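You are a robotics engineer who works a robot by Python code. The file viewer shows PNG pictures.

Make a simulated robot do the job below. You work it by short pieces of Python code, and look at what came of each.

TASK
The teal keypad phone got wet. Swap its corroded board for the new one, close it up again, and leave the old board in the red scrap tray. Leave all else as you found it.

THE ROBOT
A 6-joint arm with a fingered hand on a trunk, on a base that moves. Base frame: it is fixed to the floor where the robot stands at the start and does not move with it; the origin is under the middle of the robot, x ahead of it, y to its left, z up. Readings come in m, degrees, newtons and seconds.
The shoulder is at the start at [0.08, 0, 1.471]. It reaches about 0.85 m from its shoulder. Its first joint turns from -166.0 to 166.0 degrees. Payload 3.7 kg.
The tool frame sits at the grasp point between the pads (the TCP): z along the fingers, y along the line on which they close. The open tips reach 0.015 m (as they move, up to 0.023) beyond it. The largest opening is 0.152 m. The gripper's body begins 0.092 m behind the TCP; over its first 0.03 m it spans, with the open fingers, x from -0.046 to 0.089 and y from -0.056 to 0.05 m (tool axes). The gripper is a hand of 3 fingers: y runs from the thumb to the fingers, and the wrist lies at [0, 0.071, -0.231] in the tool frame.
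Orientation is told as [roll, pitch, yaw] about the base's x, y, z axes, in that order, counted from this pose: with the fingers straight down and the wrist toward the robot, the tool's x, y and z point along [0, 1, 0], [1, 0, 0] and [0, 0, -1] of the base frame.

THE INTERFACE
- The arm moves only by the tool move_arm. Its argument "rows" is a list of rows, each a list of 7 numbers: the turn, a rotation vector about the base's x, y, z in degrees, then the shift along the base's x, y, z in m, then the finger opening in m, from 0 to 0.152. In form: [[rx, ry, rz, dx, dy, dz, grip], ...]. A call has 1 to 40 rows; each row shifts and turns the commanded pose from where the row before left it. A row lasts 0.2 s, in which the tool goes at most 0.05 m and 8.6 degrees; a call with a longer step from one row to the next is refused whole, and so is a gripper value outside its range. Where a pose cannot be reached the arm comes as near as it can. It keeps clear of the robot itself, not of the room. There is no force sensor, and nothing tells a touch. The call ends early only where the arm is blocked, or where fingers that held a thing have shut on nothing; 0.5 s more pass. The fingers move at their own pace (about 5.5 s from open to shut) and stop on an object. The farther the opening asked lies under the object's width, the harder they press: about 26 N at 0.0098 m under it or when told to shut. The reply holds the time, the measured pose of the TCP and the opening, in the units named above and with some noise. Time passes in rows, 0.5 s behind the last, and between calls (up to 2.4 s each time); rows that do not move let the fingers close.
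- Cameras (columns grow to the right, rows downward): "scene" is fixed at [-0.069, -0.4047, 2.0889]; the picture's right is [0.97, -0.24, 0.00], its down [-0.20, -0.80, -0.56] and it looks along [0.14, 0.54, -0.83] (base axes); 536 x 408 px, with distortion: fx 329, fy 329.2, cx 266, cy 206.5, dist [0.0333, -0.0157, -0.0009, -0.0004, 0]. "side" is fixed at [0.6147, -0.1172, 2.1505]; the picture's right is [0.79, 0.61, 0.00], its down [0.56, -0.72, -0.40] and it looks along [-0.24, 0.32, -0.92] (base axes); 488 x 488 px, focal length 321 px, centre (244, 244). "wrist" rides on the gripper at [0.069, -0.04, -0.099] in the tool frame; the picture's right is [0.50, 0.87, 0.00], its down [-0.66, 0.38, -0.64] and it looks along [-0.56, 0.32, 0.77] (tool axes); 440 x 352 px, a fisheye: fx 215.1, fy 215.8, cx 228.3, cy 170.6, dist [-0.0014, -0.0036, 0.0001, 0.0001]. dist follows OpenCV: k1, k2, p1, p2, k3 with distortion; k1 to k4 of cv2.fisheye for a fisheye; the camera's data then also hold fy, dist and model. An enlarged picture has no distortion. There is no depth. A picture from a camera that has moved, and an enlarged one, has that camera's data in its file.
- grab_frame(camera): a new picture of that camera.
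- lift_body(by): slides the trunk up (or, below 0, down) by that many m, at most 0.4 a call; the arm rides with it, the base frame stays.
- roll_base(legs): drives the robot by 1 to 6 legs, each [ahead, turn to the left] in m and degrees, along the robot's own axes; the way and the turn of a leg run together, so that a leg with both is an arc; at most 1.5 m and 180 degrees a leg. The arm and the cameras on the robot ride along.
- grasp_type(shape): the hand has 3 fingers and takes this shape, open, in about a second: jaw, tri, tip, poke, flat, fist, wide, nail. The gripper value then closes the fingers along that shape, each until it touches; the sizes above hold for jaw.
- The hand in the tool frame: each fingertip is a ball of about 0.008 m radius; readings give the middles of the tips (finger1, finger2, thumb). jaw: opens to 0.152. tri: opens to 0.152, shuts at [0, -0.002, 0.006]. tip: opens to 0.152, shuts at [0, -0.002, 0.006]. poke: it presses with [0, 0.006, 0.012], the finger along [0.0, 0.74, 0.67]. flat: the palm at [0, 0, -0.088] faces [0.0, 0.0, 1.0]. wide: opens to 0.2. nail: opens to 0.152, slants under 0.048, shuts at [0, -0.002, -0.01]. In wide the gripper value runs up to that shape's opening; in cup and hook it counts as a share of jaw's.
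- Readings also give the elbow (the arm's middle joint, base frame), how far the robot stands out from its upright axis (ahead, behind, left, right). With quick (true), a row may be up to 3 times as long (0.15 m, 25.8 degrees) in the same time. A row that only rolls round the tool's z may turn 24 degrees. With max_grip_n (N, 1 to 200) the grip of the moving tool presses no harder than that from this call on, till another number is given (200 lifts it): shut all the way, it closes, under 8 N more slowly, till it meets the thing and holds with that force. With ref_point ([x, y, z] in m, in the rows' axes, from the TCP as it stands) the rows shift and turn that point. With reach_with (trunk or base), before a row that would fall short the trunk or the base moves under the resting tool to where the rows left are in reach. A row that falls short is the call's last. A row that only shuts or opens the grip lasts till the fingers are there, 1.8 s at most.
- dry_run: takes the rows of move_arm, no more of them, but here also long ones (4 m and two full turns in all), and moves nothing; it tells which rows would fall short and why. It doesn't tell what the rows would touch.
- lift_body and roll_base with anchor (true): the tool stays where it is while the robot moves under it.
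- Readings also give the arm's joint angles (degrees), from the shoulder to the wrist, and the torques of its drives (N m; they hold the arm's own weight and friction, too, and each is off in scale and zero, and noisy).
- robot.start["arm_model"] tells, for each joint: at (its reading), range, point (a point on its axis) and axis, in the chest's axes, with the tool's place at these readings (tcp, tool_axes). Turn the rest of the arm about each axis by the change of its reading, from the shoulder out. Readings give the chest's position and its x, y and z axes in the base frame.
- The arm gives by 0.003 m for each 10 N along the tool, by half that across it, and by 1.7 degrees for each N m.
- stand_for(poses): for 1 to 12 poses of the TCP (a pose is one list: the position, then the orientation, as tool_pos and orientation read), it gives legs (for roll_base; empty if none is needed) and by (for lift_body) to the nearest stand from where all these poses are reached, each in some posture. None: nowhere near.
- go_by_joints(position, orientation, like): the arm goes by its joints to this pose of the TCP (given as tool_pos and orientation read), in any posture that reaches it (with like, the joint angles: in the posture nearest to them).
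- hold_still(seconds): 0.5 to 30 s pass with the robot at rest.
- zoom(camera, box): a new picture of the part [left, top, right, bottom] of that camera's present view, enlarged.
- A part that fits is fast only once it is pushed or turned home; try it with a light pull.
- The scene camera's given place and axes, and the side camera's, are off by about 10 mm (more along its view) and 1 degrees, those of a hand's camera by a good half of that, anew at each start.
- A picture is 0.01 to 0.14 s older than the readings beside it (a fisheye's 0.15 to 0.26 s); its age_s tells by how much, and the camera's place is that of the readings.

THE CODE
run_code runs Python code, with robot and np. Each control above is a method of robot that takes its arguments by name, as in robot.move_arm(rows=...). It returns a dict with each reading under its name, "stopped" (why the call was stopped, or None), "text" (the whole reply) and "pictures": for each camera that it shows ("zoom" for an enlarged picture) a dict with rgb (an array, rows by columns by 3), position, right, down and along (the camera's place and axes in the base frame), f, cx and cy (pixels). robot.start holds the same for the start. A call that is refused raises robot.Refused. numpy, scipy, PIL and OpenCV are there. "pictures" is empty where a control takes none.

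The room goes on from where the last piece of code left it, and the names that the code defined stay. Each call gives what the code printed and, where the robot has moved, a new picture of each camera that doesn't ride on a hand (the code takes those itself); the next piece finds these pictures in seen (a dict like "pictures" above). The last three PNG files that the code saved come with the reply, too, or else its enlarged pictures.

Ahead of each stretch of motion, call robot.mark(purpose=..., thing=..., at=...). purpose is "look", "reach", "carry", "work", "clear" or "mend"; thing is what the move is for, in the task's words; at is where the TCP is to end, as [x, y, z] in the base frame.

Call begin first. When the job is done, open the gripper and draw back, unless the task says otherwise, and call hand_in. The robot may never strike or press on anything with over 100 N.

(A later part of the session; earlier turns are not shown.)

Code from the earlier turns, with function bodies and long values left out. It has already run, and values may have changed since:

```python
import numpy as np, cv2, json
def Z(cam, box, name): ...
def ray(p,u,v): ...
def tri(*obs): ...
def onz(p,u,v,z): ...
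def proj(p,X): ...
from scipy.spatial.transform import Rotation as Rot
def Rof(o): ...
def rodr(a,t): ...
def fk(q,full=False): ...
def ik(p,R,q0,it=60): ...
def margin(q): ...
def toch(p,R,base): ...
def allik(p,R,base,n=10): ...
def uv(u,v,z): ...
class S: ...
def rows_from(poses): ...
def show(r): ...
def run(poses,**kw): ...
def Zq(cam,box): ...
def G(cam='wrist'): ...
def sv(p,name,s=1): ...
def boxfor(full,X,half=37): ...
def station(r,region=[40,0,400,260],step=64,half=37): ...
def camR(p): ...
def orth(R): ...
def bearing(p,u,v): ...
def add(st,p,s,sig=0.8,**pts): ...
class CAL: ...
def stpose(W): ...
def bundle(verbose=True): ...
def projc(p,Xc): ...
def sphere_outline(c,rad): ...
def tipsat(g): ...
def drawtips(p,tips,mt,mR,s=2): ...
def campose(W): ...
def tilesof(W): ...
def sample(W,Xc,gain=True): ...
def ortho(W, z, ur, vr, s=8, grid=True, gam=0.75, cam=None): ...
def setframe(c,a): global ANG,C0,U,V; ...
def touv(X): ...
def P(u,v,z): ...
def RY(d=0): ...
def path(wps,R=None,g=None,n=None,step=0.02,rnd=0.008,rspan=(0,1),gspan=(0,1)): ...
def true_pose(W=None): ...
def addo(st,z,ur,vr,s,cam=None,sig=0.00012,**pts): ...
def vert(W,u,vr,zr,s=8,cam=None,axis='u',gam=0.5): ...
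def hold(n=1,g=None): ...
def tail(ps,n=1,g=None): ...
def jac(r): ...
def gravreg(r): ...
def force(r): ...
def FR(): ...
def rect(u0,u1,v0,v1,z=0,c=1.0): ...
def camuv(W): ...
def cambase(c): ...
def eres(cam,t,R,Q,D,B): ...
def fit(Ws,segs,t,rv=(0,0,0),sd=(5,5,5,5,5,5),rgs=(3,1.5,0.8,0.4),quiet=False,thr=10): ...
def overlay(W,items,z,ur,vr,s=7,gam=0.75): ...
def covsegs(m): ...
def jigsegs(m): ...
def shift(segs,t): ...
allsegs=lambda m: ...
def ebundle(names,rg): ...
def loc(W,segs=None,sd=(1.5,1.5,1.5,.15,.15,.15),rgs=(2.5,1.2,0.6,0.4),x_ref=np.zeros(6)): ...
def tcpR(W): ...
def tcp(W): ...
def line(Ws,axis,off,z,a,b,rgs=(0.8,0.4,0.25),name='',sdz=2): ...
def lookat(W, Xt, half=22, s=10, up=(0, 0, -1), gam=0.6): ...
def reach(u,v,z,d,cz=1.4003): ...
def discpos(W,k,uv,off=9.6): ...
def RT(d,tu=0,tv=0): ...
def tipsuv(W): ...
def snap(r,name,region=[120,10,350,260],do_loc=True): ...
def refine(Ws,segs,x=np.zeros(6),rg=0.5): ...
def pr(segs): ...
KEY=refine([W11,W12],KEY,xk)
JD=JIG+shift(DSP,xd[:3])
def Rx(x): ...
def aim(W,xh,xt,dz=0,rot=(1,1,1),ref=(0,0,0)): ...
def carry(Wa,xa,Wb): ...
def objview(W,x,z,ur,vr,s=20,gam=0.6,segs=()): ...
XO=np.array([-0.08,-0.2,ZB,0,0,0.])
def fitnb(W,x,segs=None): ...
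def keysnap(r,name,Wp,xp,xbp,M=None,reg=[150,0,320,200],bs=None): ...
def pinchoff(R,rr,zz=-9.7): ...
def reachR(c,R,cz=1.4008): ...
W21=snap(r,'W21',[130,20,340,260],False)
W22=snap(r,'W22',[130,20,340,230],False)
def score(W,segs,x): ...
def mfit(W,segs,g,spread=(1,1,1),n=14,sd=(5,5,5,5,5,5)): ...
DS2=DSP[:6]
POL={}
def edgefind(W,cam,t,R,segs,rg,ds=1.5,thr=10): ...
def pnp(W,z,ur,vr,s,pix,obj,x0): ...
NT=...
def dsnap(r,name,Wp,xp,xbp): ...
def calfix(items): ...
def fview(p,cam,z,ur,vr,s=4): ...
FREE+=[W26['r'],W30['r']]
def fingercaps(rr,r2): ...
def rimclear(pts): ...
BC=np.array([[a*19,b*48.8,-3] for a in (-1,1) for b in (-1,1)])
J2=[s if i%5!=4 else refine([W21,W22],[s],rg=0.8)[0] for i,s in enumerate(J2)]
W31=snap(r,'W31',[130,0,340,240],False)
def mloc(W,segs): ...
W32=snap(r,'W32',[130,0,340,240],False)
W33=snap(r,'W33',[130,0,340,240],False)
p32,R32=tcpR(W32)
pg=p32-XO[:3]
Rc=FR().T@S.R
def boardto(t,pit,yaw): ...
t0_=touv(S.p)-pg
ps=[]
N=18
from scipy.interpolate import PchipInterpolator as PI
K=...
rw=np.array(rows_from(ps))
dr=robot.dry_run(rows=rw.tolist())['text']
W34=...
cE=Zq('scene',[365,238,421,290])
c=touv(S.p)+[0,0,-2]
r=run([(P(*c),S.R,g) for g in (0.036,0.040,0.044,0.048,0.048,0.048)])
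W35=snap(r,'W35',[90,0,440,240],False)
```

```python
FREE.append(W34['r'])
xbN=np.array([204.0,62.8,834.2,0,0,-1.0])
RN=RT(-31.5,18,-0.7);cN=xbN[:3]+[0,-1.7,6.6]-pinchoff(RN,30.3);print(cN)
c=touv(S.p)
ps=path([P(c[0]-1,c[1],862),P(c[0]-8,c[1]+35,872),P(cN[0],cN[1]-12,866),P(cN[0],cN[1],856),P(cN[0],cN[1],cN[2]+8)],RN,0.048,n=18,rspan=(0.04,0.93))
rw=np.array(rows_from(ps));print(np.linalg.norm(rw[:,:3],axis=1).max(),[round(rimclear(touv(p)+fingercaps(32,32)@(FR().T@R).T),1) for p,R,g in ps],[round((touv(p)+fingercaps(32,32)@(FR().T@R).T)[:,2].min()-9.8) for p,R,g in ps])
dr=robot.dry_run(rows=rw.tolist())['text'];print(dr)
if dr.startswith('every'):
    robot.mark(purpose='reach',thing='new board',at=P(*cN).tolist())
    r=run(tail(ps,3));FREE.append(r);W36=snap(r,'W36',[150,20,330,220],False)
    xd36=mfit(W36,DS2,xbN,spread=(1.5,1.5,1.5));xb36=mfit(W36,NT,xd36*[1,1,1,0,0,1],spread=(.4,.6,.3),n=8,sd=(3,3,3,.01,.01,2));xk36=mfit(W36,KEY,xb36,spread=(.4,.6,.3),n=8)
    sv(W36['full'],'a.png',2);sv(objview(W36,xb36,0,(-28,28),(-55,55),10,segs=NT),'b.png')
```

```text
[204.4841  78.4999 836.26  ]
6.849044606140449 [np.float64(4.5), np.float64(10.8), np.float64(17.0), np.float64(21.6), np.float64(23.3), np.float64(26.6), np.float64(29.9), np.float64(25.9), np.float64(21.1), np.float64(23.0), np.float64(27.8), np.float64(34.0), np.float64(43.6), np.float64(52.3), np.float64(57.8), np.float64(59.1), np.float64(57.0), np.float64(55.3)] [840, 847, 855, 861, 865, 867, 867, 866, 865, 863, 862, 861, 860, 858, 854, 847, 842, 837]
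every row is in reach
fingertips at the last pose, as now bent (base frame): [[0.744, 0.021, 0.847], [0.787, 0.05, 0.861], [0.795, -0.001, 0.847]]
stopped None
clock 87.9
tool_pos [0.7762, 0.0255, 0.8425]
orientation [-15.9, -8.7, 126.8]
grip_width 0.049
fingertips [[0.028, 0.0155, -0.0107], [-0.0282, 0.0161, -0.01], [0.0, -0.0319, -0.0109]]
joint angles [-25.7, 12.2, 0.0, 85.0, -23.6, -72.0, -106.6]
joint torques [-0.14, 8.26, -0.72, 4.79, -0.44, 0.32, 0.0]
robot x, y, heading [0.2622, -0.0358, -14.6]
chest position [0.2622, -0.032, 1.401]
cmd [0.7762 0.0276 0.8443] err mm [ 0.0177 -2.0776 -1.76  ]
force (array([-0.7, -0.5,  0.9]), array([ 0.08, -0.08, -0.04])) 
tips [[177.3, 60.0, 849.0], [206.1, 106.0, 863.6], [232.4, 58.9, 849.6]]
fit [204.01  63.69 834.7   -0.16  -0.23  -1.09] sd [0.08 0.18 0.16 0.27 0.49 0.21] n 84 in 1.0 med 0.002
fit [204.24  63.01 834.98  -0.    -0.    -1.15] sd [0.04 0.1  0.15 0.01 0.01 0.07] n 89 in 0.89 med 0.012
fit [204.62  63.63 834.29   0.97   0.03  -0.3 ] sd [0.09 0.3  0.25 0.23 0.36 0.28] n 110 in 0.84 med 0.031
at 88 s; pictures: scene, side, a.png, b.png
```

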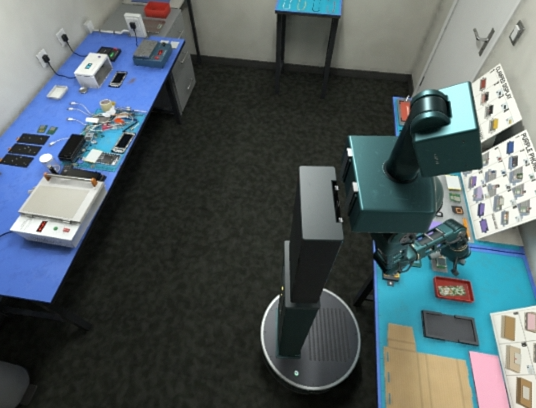

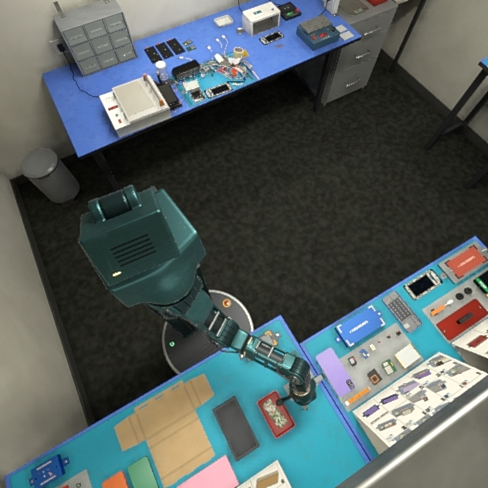

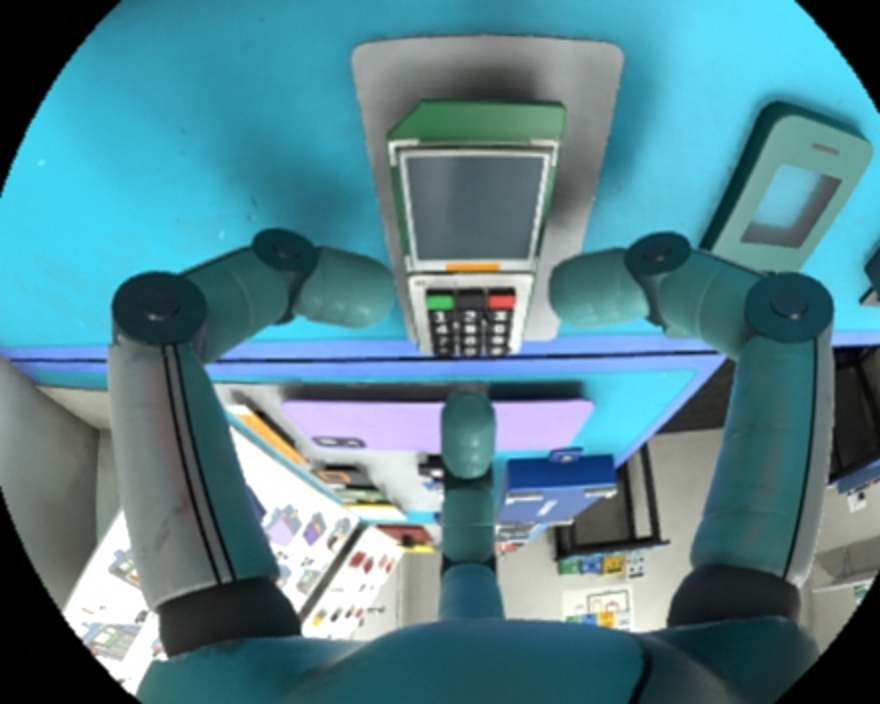

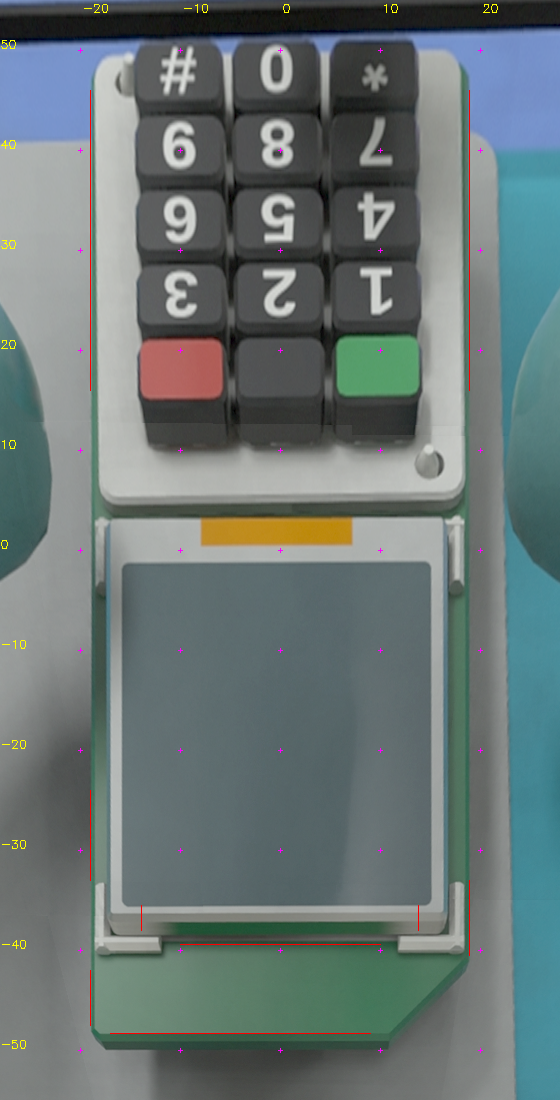

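```python
tgt=np.array([204.2,63.4,834.75])+[0,-1.7,6.35]-pinchoff(RN,30,-9.2);dd=tgt-tcpR(W36)[0];print(dd)
c=touv(S.p)+dd
r=run(tail(path([P(*c)],n=3),3))
def bsnap(r,name,g,reg=[150,20,330,220]):
    W=snap(r,name,reg,False);xd_=mfit(W,DS2,g,spread=(1.2,1.2,1.2),n=10);xb_=mfit(W,NT,xd_-[0,.6,0,0,0,0],spread=(.4,.5,.3),n=6,sd=(3,3,3,.05,.05,2));return W,xd_,xb_
W37,xd37,xb37=bsnap(r,'W37',xd36)
print('pinch rel board',tcpR(W37)[0]+pinchoff(RN,30,-9.2)-(xd37[:3]+xb37[:3])/2)
sv(lookat(W37,(10,-6,-3),45,11),'b.png')
```

```text
[-0.6131  0.5884 -7.0752]
stopped None
clock 89.2
tool_pos [0.7774, 0.0283, 0.8375]
orientation [-15.9, -8.7, 126.8]
grip_width 0.049
fingertips [[0.028, 0.0155, -0.0107], [-0.0282, 0.0161, -0.01], [0.0, -0.0319, -0.0109]]
joint angles [-25.8, 12.3, 0.0, 83.5, -23.9, -70.8, -105.8]
joint torques [-0.09, 8.86, -0.71, 4.36, -0.42, 0.34, -0.04]
robot x, y, heading [0.2622, -0.0358, -14.6]
chest position [0.2626, -0.0339, 1.4009]
cmd [0.7758 0.0284 0.8372] err mm [ 1.5548 -0.0576  0.3152]
force (array([ 0.5,  0.2, -0.4]), array([-0.01,  0.09,  0.01])) 
tips [[177.9, 60.5, 841.9], [206.7, 106.4, 856.6], [232.9, 59.3, 842.5]]
fit [204.62  62.9  834.03  -0.    -0.22  -1.11] sd [0.08 0.18 0.15 0.26 0.47 0.21] n 84 in 1.0 med 0.003
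fit [204.84  62.17 834.28   0.    -0.22  -1.15] sd [0.04 0.1  0.14 0.05 0.05 0.06] n 91 in 0.89 med 0.007
pinch rel board [ 0.6469 -0.9796  6.9682]
at 89 s; pictures: scene, side, b.png
```

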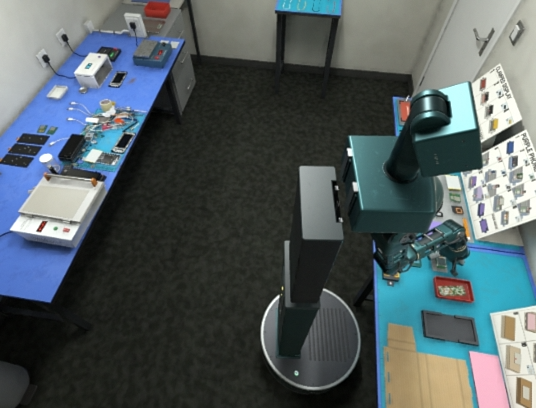

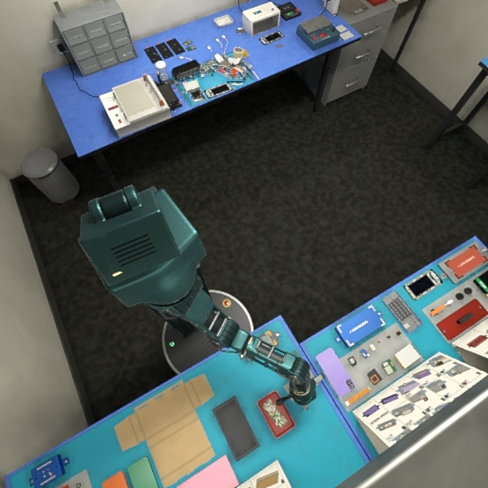

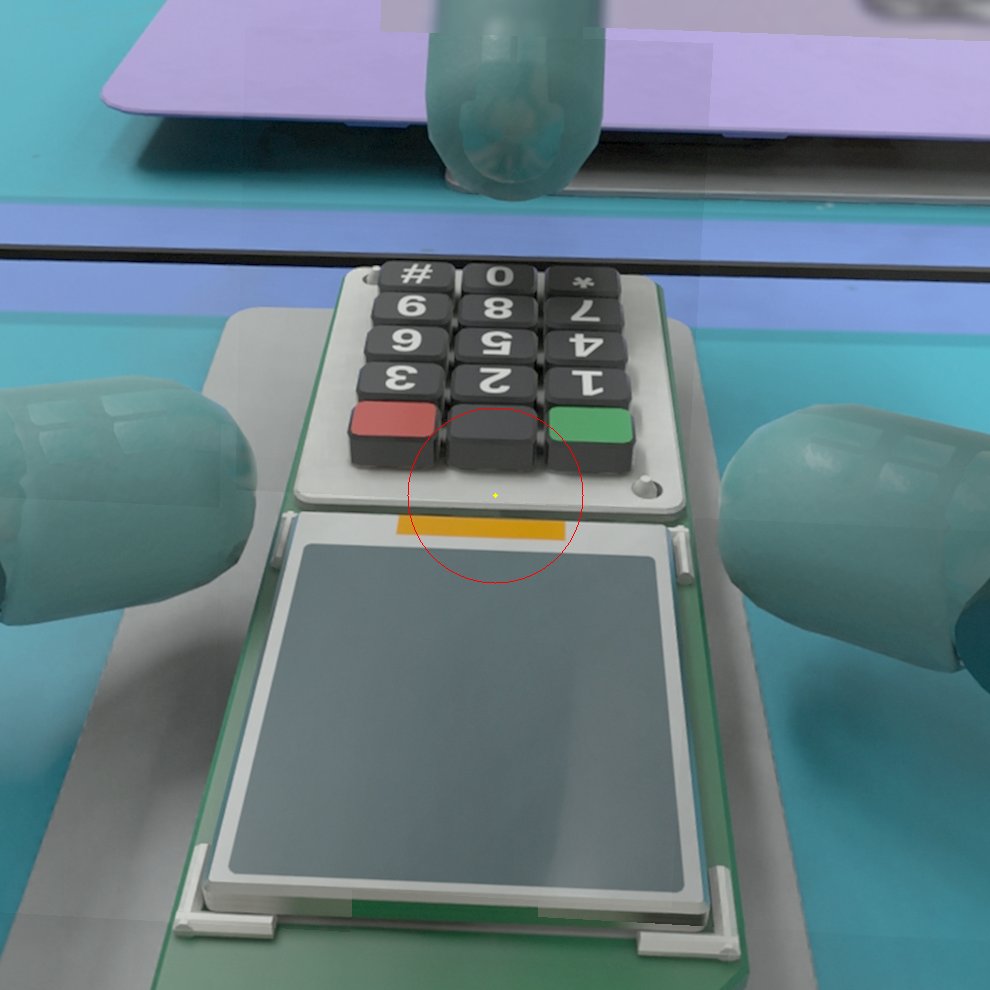

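```python
c=touv(S.p)+[-0.3,-0.6,-0.9]
r=run([(P(*c),S.R,g) for g in (0.048,0.044,0.040,0.036,0.033,0.033,0.033)],max_grip_n=10)
W38,xd38,xb38=bsnap(r,'W38',xd37)
print('tips rel board',tipsuv(W38)-(xd38[:3]+xb38[:3])/2)
sv(lookat(W38,(10,-6,-3),45,11),'b.png')
```

```text
stopped None
clock 91.1
tool_pos [0.7754, 0.026, 0.8356]
orientation [-15.9, -8.7, 126.8]
grip_width 0.0417
fingertips [[0.025, 0.0138, -0.0094], [-0.0146, 0.0087, -0.0149], [-0.0004, -0.0303, -0.009]]
joint angles [-25.8, 12.1, 0.0, 83.7, -23.9, -70.7, -105.9]
joint torques [-0.39, 8.41, -0.8, 3.8, -0.32, 0.19, -0.07]
robot x, y, heading [0.2622, -0.0358, -14.6]
chest position [0.2624, -0.034, 1.4009]
cmd [0.7753 0.0279 0.8363] err mm [ 0.0639 -1.9207 -0.6848]
force (array([ 0.3,  0.7, -1.7]), array([-0.08,  0.13, -0.01])) 
tips [[179.7, 62.1, 840.6], [204.6, 89.9, 855.8], [230.6, 60.8, 840.4]]
fit [204.64  64.13 833.75  -0.09  -0.13  -1.54] sd [0.08 0.19 0.15 0.25 0.46 0.21] n 84 in 1.0 med 0.003
fit [204.85  63.4  833.99  -0.09  -0.13  -1.6 ] sd [0.04 0.1  0.14 0.05 0.05 0.07] n 91 in 0.88 med 0.011
tips rel board [[-25.049   -1.667    6.7272]
 [ -0.149   26.133   21.9272]
 [ 25.851   -2.967    6.5272]]
at 91 s; pictures: scene, side, b.png
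```

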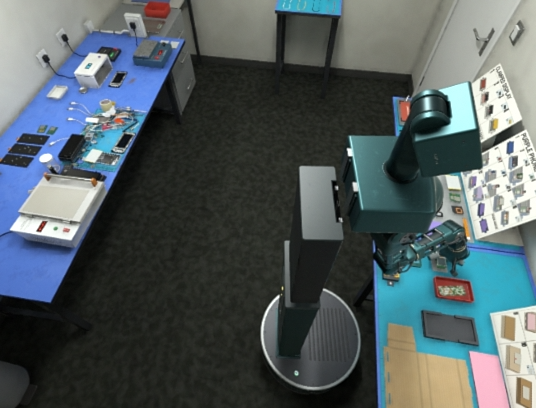

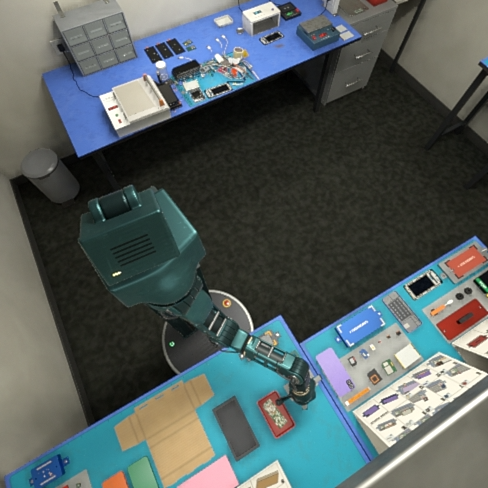

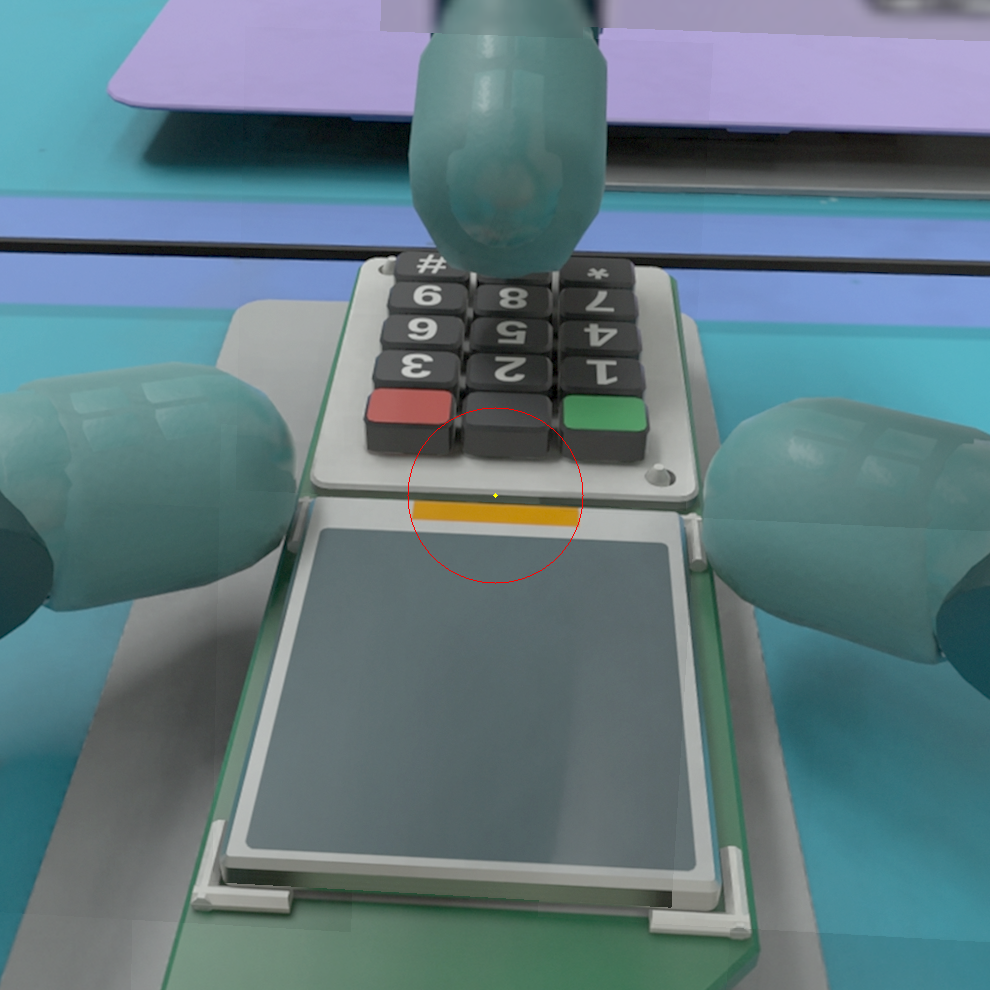

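```python
c=touv(S.p)
robot.mark(purpose='carry',thing='new board',at=P(0,16,851).tolist())
r=run(tail([(P(c[0],c[1],c[2]+dz),S.R,0.033) for dz in (1,3,6.5,11,14)],3));FREE.append(r)
W39,xd39,xb39=bsnap(r,'W39',xd38+[0,0,13.5,0,0,0]);print('in-hand change',xd39-carry(W38,xd38,W39))
sv(lookat(W39,(10,-6,-3),45,11),'b.png')
```

```text
stopped None
clock 92.8
tool_pos [0.7753, 0.0276, 0.8485]
orientation [-15.9, -8.7, 126.8]
grip_width 0.0417
fingertips [[0.025, 0.0138, -0.0094], [-0.0146, 0.0087, -0.0149], [0.0003, -0.0296, -0.0103]]
joint angles [-25.9, 12.0, 0.0, 86.8, -23.5, -73.5, -107.0]
joint torques [-0.24, 9.35, -0.79, 4.36, -0.45, 0.38, -0.03]
robot x, y, heading [0.2622, -0.0358, -14.6]
chest position [0.2626, -0.0339, 1.4009]
cmd [0.7753 0.0279 0.8503] err mm [-0.0361 -0.3207 -1.7848]
force (array([ 0.9,  0.6, -0.3]), array([-0.1 ,  0.13,  0.  ])) 
tips [[177.8, 62.2, 853.7], [202.8, 89.9, 868.9], [227.7, 60.2, 854.6]]
fit [202.58  64.26 846.66  -0.97  -0.69  -1.53] sd [0.08 0.19 0.15 0.25 0.45 0.21] n 84 in 1.0 med 0.003
fit [202.79  63.53 846.89  -0.96  -0.69  -1.59] sd [0.04 0.11 0.14 0.05 0.05 0.06] n 89 in 0.88 med 0.013
in-hand change [-0.1998  0.0535 -0.1537 -0.9726 -0.6453  0.1105]
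at 93 s; pictures: scene, side, b.png
```

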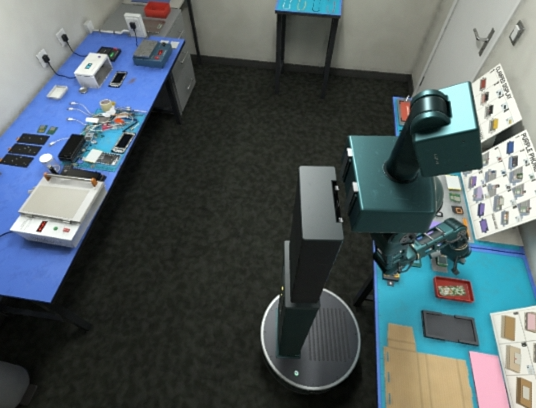

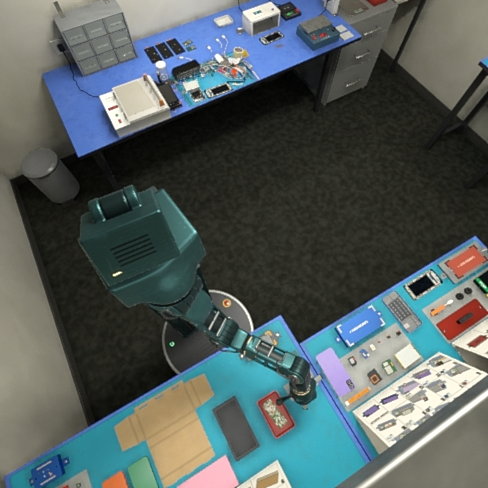

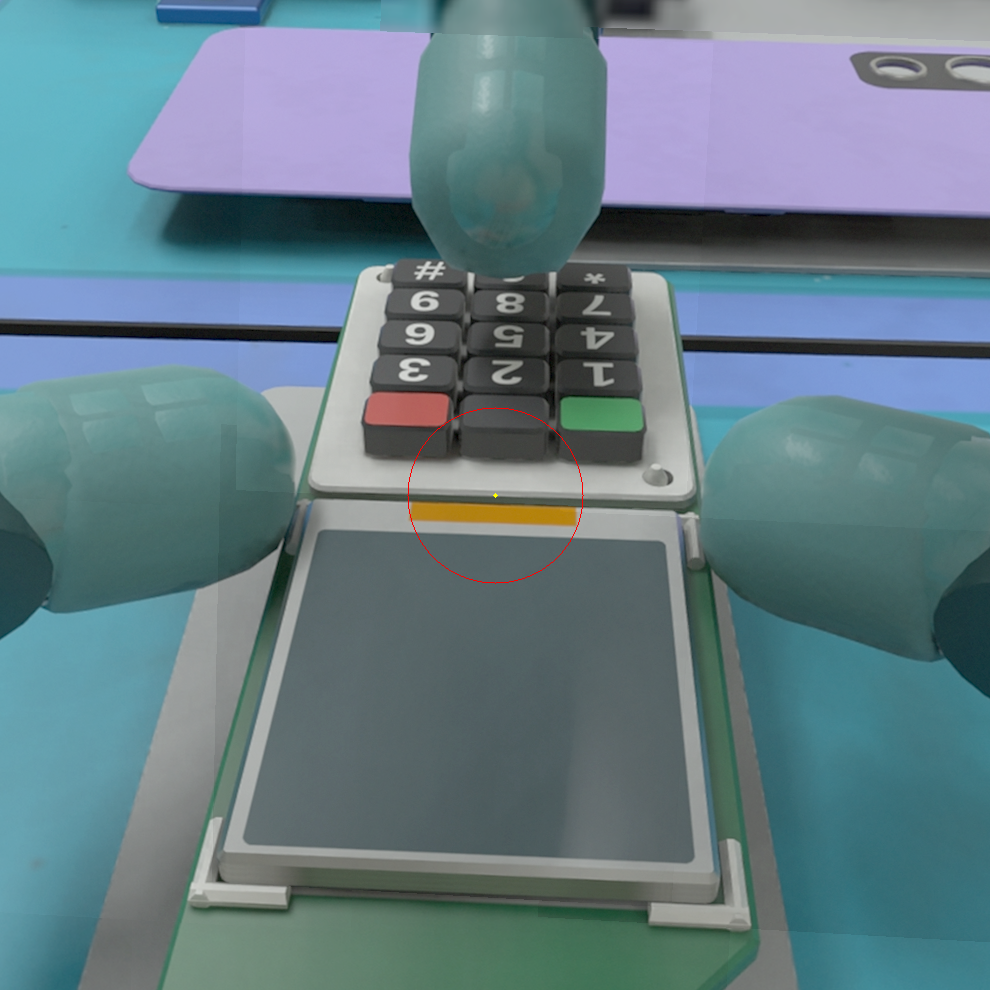

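```python
def btrue(xd_,xb_): return np.r_[xb_[0],xb_[1]+0.42,(xb_[2]+xd_[2])/2,xb_[3:]]
W39['cmd']=(tcpR(W39)[0],W39['cmd'][1])
c,R=aim(W39,btrue(xd39,xb39),XO,8)
r=run(tail(path([P(185,72,866),P(c[0]+25,c[1]+8,872),P(c[0],c[1],868),P(*c)],R,step=0.022),3));FREE.append(r)
def bsnap2(r,name,Wp,xp):
    W=snap(r,name,[140,0,330,220],False);mloc(W,J2);g=carry(Wp,xp,W);xd_=mfit(W,DS2,g,spread=(1.,1.,1.),n=10);print('in-hand change',np.round(xd_-g,2));xb_=mfit(W,NT,xd_+[.2,-.72,.23,0,0,0],spread=(.2,.2,.2),n=3,sd=(.3,.3,.3,.05,.05,.3));return W,xd_,xb_
W40,xd40,xb40=bsnap2(r,'W40',W39,xd39)
c,R=aim(W40,btrue(xd40,xb40),XO,3.5)
sv(lookat(W40,(18,-10,3),55,9),'b.png');sv(overlay(W40,[(J2,np.zeros(6))],843,(-40,40),(-80,70),6),'a.png')
```

```text
aim: shift [-203.24  -64.2     9.77] turn [0.96 0.69 1.59] part [-202.87  -64.15    1.53]
stopped None
clock 96.6
tool_pos [0.5622, 0.0465, 0.859]
orientation [-16.6, -9.9, 128.7]
grip_width 0.0417
fingertips [[0.025, 0.0138, -0.0094], [-0.0146, 0.0087, -0.0149], [-0.0001, -0.0292, -0.0089]]
joint angles [-43.8, -21.3, 0.0, 123.1, -27.8, -82.9, -93.4]
joint torques [-0.13, 0.56, -0.71, 4.47, -0.54, 0.27, -0.03]
robot x, y, heading [0.2622, -0.0358, -14.6]
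chest position [0.2626, -0.0339, 1.4009]
cmd [0.5623 0.0477 0.8592] err mm [-0.1285 -1.2492 -0.1975]
force (array([ 0.1, -0.1,  0.3]), array([-0.  ,  0.02, -0.  ])) 
tips [[-24.1, -4.2, 864.7], [0.2, 24.0, 880.2], [25.6, -3.7, 863.9]]
fit [  0.93  13.64 861.55  -0.1   -0.04  -0.13] sd [0.08 0.07 0.1  0.08 0.13 0.04] n 90 in 0.9 med 0.014
  reading [  0.27  12.87 860.51] true tcp [ -0.39  12.11 859.47  16.7   10.01 -28.44] tips [[-24.8, -5.0, 863.7], [-0.5, 23.2, 879.2], [25.0, -4.5, 862.8]]
fit [ -0.18  -2.06 856.48   0.25   0.     0.25] sd [0.08 0.19 0.15 0.25 0.45 0.21] n 84 in 1.0 med 0.003
in-hand change [-0.01 -0.08  0.09 -0.06  0.01 -0.04]
fit [  0.11  -2.68 856.55   0.24   0.     0.17] sd [0.05 0.11 0.14 0.05 0.05 0.07] n 90 in 0.72 med 0.035
aim: shift [-0.15  2.08 -4.78] turn [-0.24 -0.   -0.17] part [-0.19  2.06 -8.21]
at 97 s; pictures: scene, side, b.png, a.png
```

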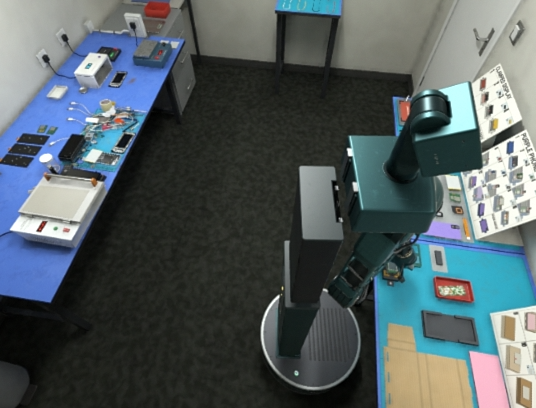

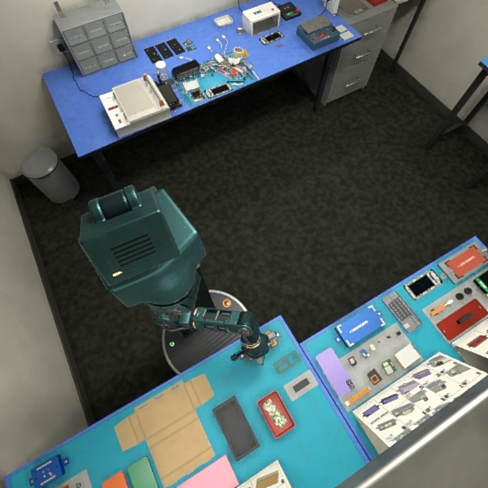

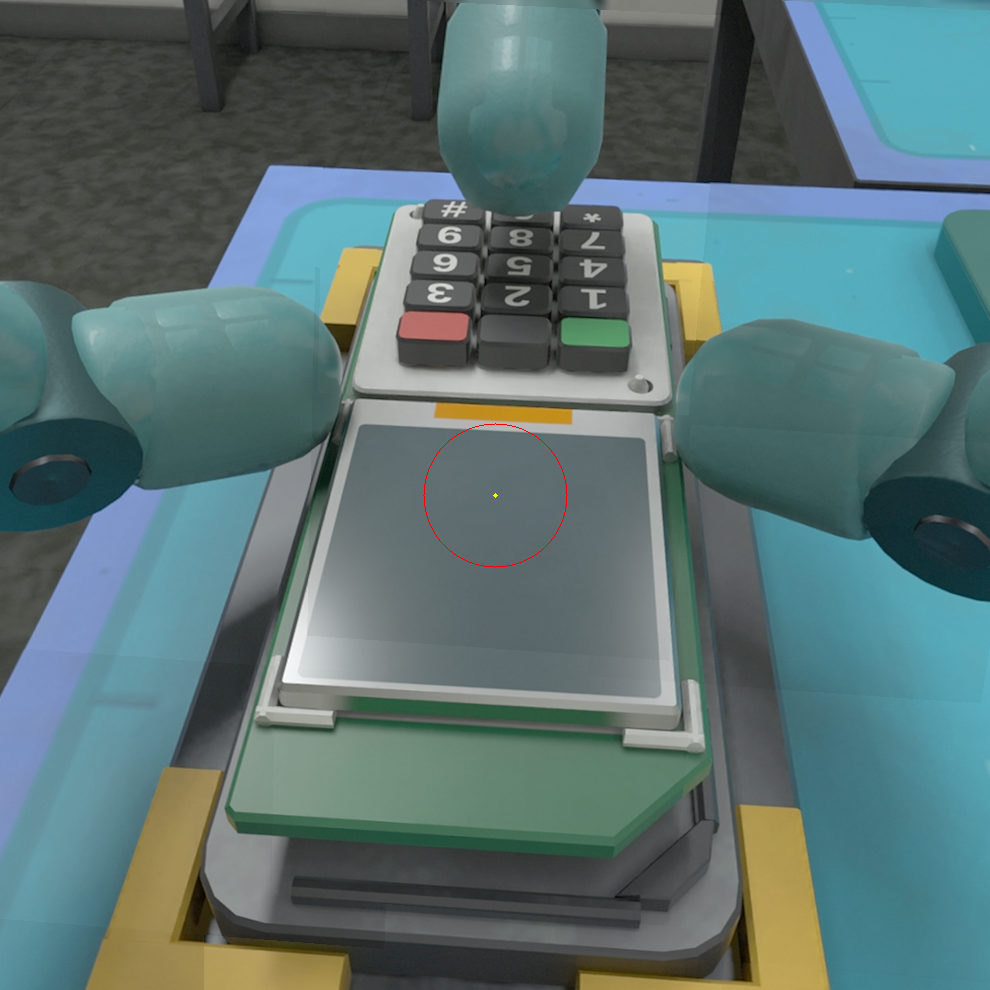

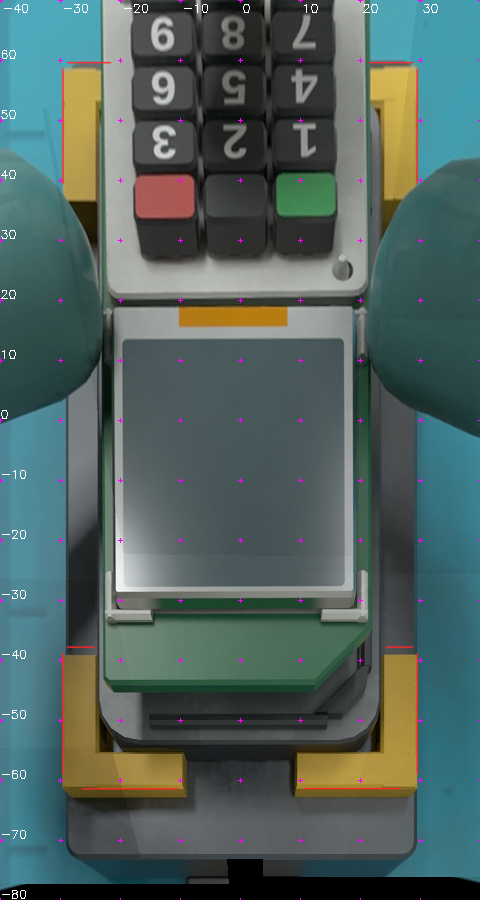

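```python
_sample=sample;MODE={'y':False}
def sample(W,Xc,gain=True):
    im=_sample(W,Xc)
    if MODE['y']:
        f=im.astype(float);y=np.clip((f[...,0]-f[...,2])/(f[...,0]+f[...,2]+15),0,0.55)/0.55;y=(255*y*y).astype(np.uint8);return np.dstack([y,y,y])
    return im
pl=[]
for a in (-1,1):pl+=[(-a,0,0),(-a,0,0),(0,-1,0),(0,-1,0),(0,1,0)]
POL[id(J2)]=pl
_mloc=mloc
def mloc(W,segs):
    MODE['y']=True
    try:_mloc(W,segs)
    finally:MODE['y']=False
for W in (W21,W22):loc(W,JD)
MODE['y']=True;Jr=refine([W21,W22,W31],J2,rg=0.7);MODE['y']=False;pr(Jr);J2[:]=Jr
for W in (W21,W22,W31,W32,W40):mloc(W,J2)
def bfit(W,g):
    xd_=mfit(W,DS2,g,spread=(1.,1.,1.),n=10);xb_=mfit(W,NT,xd_+[.2,-.72,.23,0,0,0],spread=(.2,.2,.2),n=3,sd=(.3,.3,.3,.05,.05,.3));return xd_,xb_
xd40,xb40=bfit(W40,carry(W39,xd39,W40))
c,R=aim(W40,btrue(xd40,xb40),XO,3.5)
sv(overlay(W40,[(J2,np.zeros(6))],843,(-40,40),(-80,70),7),'a.png')
```

```text
fit [ -2.36  -3.46 863.05  -0.01   0.07   0.15] sd [0.05 0.1  0.11 0.05 0.11 0.04] n 227 in 0.88 med 0.057
  reading [ -1.79  -4.45 861.43] true tcp [ -1.23  -5.43 859.8   14.19   7.76 -29.3 ] cmd [ -0.47  14.21 859.2 ]
fit [  0.45  -6.88 849.12   0.02   0.07   0.11] sd [0.04 0.11 0.1  0.07 0.1  0.04] n 228 in 0.86 med 0.052
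  reading [  0.75  -5.92 850.06] true tcp [  1.06  -4.95 851.    14.38   7.27 -29.29] cmd [ -0.47  14.21 859.2 ]
[(-29.71, -58.94, 842.78, -29.71, -38.71), (-29.49, 39.71, 842.78, -29.49, 58.94), (-28.88, -37.49, 842.78, -24.38, -37.49), (-28.88, 60.21, 842.78, -21.58, 60.21), (-11.0, -59.94, 838.4, -28.0, -59.94), (29.33, -58.94, 842.78, 29.33, -38.71), (29.47, 39.71, 842.78, 29.47, 58.94), (28.88, -37.34, 842.78, 24.38, -37.34), (28.88, 60.48, 842.78, 21.58, 60.48), (11.0, -59.8, 838.4, 28.0, -59.8)]
fit [ -2.4   -3.53 863.15   0.05   0.04   0.15] sd [0.07 0.08 0.11 0.07 0.12 0.04] n 96 in 1.0 med 0.015
  reading [ -1.79  -4.45 861.43] true tcp [ -1.19  -5.37 859.7   14.12   7.75 -29.32] tips [[-29.5, -23.2, 864.8], [-1.5, 21.6, 878.5], [26.8, -23.7, 864.3]]
fit [  0.41  -6.93 849.17  -0.05  -0.     0.09] sd [0.05 0.09 0.1  0.07 0.11 0.04] n 96 in 1.0 med 0.022
  reading [  0.75  -5.92 850.06] true tcp [  1.1   -4.9  850.95  14.4    7.37 -29.28] tips [[-27.2, -22.7, 855.8], [0.6, 22.1, 869.8], [29.1, -23.3, 855.8]]
fit [  1.5   14.53 857.83   0.01   0.01   0.06] sd [0.06 0.06 0.09 0.08 0.13 0.04] n 96 in 0.96 med 0.017
  reading [  1.44  14.54 856.67] true tcp [  1.39  14.54 855.51  12.55   6.45 -30.09] tips [[-27.1, -3.9, 860.8], [1.3, 42.0, 872.7], [28.8, -3.1, 861.1]]
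fit [ -2.24  17.66 850.42  -0.03   0.02   0.07] sd [0.05 0.06 0.09 0.08 0.13 0.04] n 96 in 0.96 med 0.021
  reading [ -0.65  16.6  849.9 ] true tcp [  0.95  15.53 849.38  12.56   6.42 -30.14] tips [[-26.1, -1.1, 854.5], [1.4, 34.9, 866.5], [25.2, -0.9, 854.5]]
fit [  1.03  12.16 861.58  -0.07   0.01  -0.03] sd [0.07 0.07 0.09 0.08 0.12 0.04] n 94 in 1.0 med 0.017
  reading [  0.27  12.87 860.51] true tcp [ -0.5   13.58 859.44  16.7    9.96 -28.54] tips [[-24.9, -3.5, 863.6], [-0.6, 24.7, 879.1], [24.9, -3.0, 862.8]]
fit [ -0.31  -0.59 856.46   0.22  -0.05   0.15] sd [0.08 0.19 0.15 0.25 0.45 0.21] n 84 in 1.0 med 0.003
fit [ -0.01  -1.21 856.53   0.21  -0.05   0.07] sd [0.05 0.11 0.14 0.05 0.05 0.07] n 90 in 0.72 med 0.035
aim: shift [-0.04  0.6  -4.75] turn [-0.21  0.05 -0.07] part [-0.07  0.59 -8.2 ]
at 97 s; pictures: a.png
```

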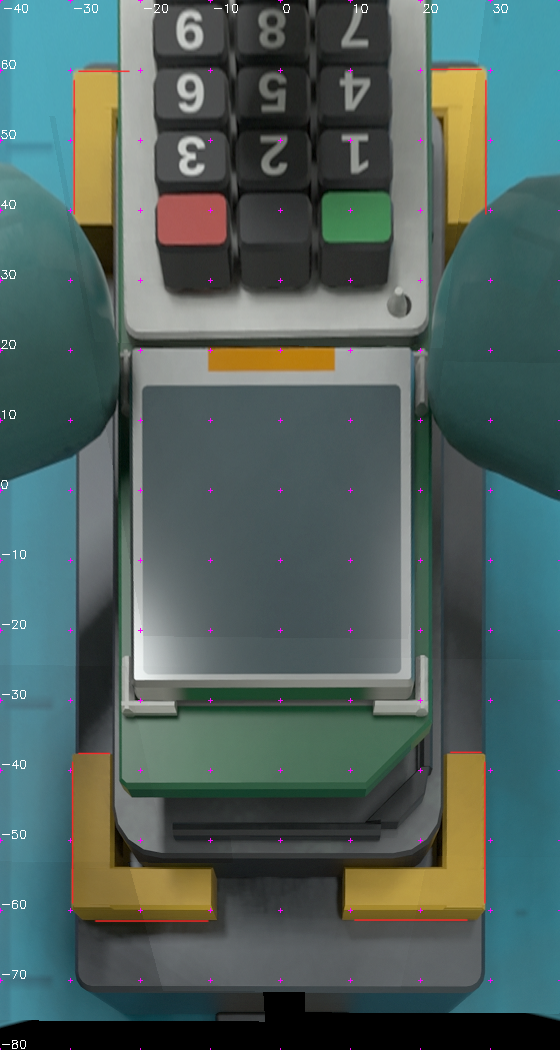

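```python
c,R=aim(W40,btrue(xd40,xb40),XO,3.3)
r=run(tail(path([P(*c)],R,n=3),3))
W41,xd41,xb41=bsnap2(r,'W41',W40,xd40)
c,R=aim(W41,btrue(xd41,xb41),XO,0)
sv(overlay(W41,[(J2,np.zeros(6))],846,(-35,35),(-70,70),7),'a.png')
```

```text
aim: shift [-0.04  0.6  -4.95] turn [-0.21  0.05 -0.07] part [-0.07  0.59 -8.2 ]
stopped None
clock 97.9
tool_pos [0.5623, 0.0472, 0.8535]
orientation [-16.2, -9.6, 128.6]
grip_width 0.0418
fingertips [[0.0239, 0.0143, -0.0101], [-0.0146, 0.0087, -0.0149], [0.0001, -0.0314, -0.0085]]
joint angles [-44.3, -21.1, 0.0, 121.9, -28.4, -82.5, -92.7]
joint torques [-0.14, -0.03, -0.71, 4.04, -0.6, 0.15, -0.04]
robot x, y, heading [0.2622, -0.0358, -14.6]
chest position [0.2624, -0.0339, 1.4009]
cmd [0.5625 0.0483 0.8542] err mm [-0.2204 -1.1213 -0.748 ]
force (array([-0. , -0.5, -0.9]), array([ 0.04, -0.03, -0.03])) 
tips [[-25.5, -2.7, 859.2], [-1.4, 24.7, 873.4], [26.0, -4.1, 856.7]]
fit [ -2.15  13.27 853.61  -0.08   0.02   0.13] sd [0.06 0.07 0.09 0.07 0.12 0.04] n 96 in 1.0 med 0.021
  reading [ -1.25  13.44 853.87] true tcp [ -0.34  13.61 854.13  16.35   9.57 -28.57] tips [[-24.6, -2.5, 859.4], [-0.5, 24.9, 873.7], [26.8, -4.0, 856.9]]
fit [  0.64  -0.57 851.3    0.1    2.6   -0.15] sd [0.08 0.19 0.15 0.25 0.46 0.21] n 84 in 1.0 med 0.004
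in-hand change [ 0.77  0.01  0.03  0.37  2.82 -0.32]
fit [  0.88  -1.19 851.36   0.1    2.6   -0.26] sd [0.05 0.11 0.15 0.05 0.05 0.08] n 83 in 0.59 med 0.034
aim: shift [-1.15  0.57 -3.12] turn [-0.1  -2.6   0.26] part [-0.96  0.57 -3.03]
at 98 s; pictures: scene, side, a.png
```

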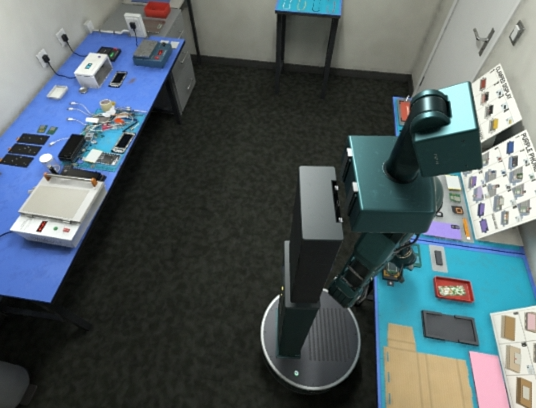

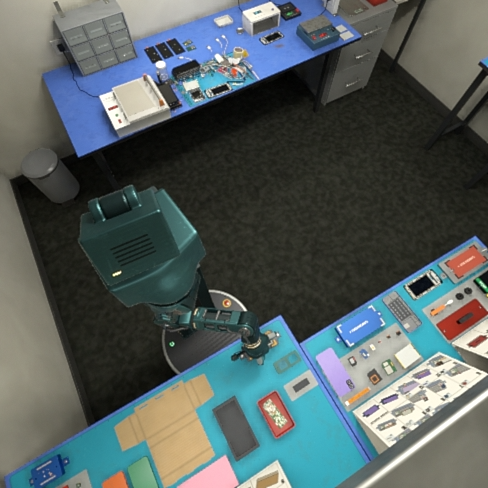

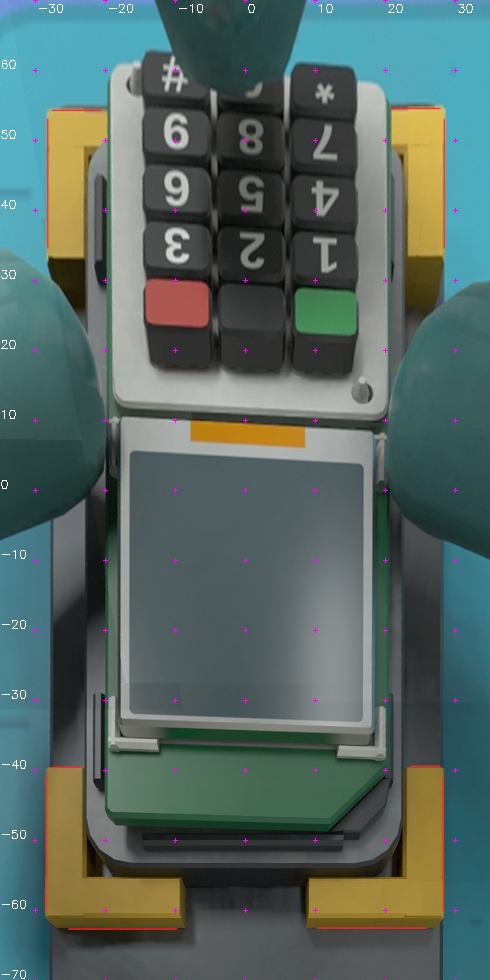

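```python
c,R=aim(W41,btrue(xd41,xb41),XO,-1.3,rot=(1,.45,.5));c=c+[0.45,0,0]
robot.mark(purpose='work',thing='new board',at=P(*c).tolist())
c0=touv(S.p)
r=run(tail([(P(c[0],c[1],z),R,S.g) for z in (c0[2]-0.7,c0[2]-1.8,c0[2]-3.0,c[2])],3))
W42,xd42,xb42=bsnap2(r,'W42',W41,xd41)
c,R=aim(W42,btrue(xd42,xb42),XO,0)
sv(np.hstack([overlay(W,[],846,(-35,35),(-65,65),8) for W in (W42,W22)]),'a.png')
```

```text
aim: shift [-1.05  0.57 -4.38] turn [-0.1  -1.17  0.13] part [-0.96  0.57 -3.03]
stopped None
clock 99.4
tool_pos [0.5631, 0.0483, 0.8506]
orientation [-16.7, -8.6, 128.8]
grip_width 0.0417
fingertips [[0.0252, 0.0144, -0.0102], [-0.0146, 0.0087, -0.0149], [0.0001, -0.0314, -0.0085]]
joint angles [-45.6, -21.3, 0.0, 121.0, -29.8, -81.6, -90.8]
joint torques [-0.14, 0.25, -0.74, 2.53, -0.36, 0.41, 0.0]
robot x, y, heading [0.2622, -0.0358, -14.6]
chest position [0.2617, -0.0346, 1.4005]
cmd [0.5622 0.0491 0.8499] err mm [ 0.9085 -0.7813  0.734 ]
force (array([ 1.9,  2.2, -7.4]), array([0.01, 0.02, 0.03])) 
tips [[-25.8, -2.4, 855.7], [-1.2, 26.0, 870.7], [26.4, -2.9, 854.4]]
fit [ -0.92  15.08 851.28  -0.08  -0.01   0.03] sd [0.06 0.07 0.08 0.07 0.12 0.04] n 96 in 1.0 med 0.022
  reading [ -0.73  14.74 851.09] true tcp [ -0.54  14.4  850.9   16.86   8.66 -28.56] tips [[-25.7, -2.8, 855.5], [-1.0, 25.7, 870.5], [26.6, -3.3, 854.2]]
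fit [ -0.06   0.09 848.43   0.03  -0.18  -0.02] sd [0.08 0.19 0.15 0.25 0.45 0.21] n 84 in 1.0 med 0.003
in-hand change [-0.53 -0.12  0.34 -0.08 -1.74  0.19]
fit [  0.21  -0.51 848.51   0.03  -0.18  -0.09] sd [0.06 0.11 0.16 0.05 0.05 0.09] n 87 in 0.55 med 0.03
aim: shift [-0.31 -0.11 -0.18] turn [-0.03  0.18  0.09] part [-0.29 -0.11 -0.17]
at 99 s; pictures: scene, side, a.png
```

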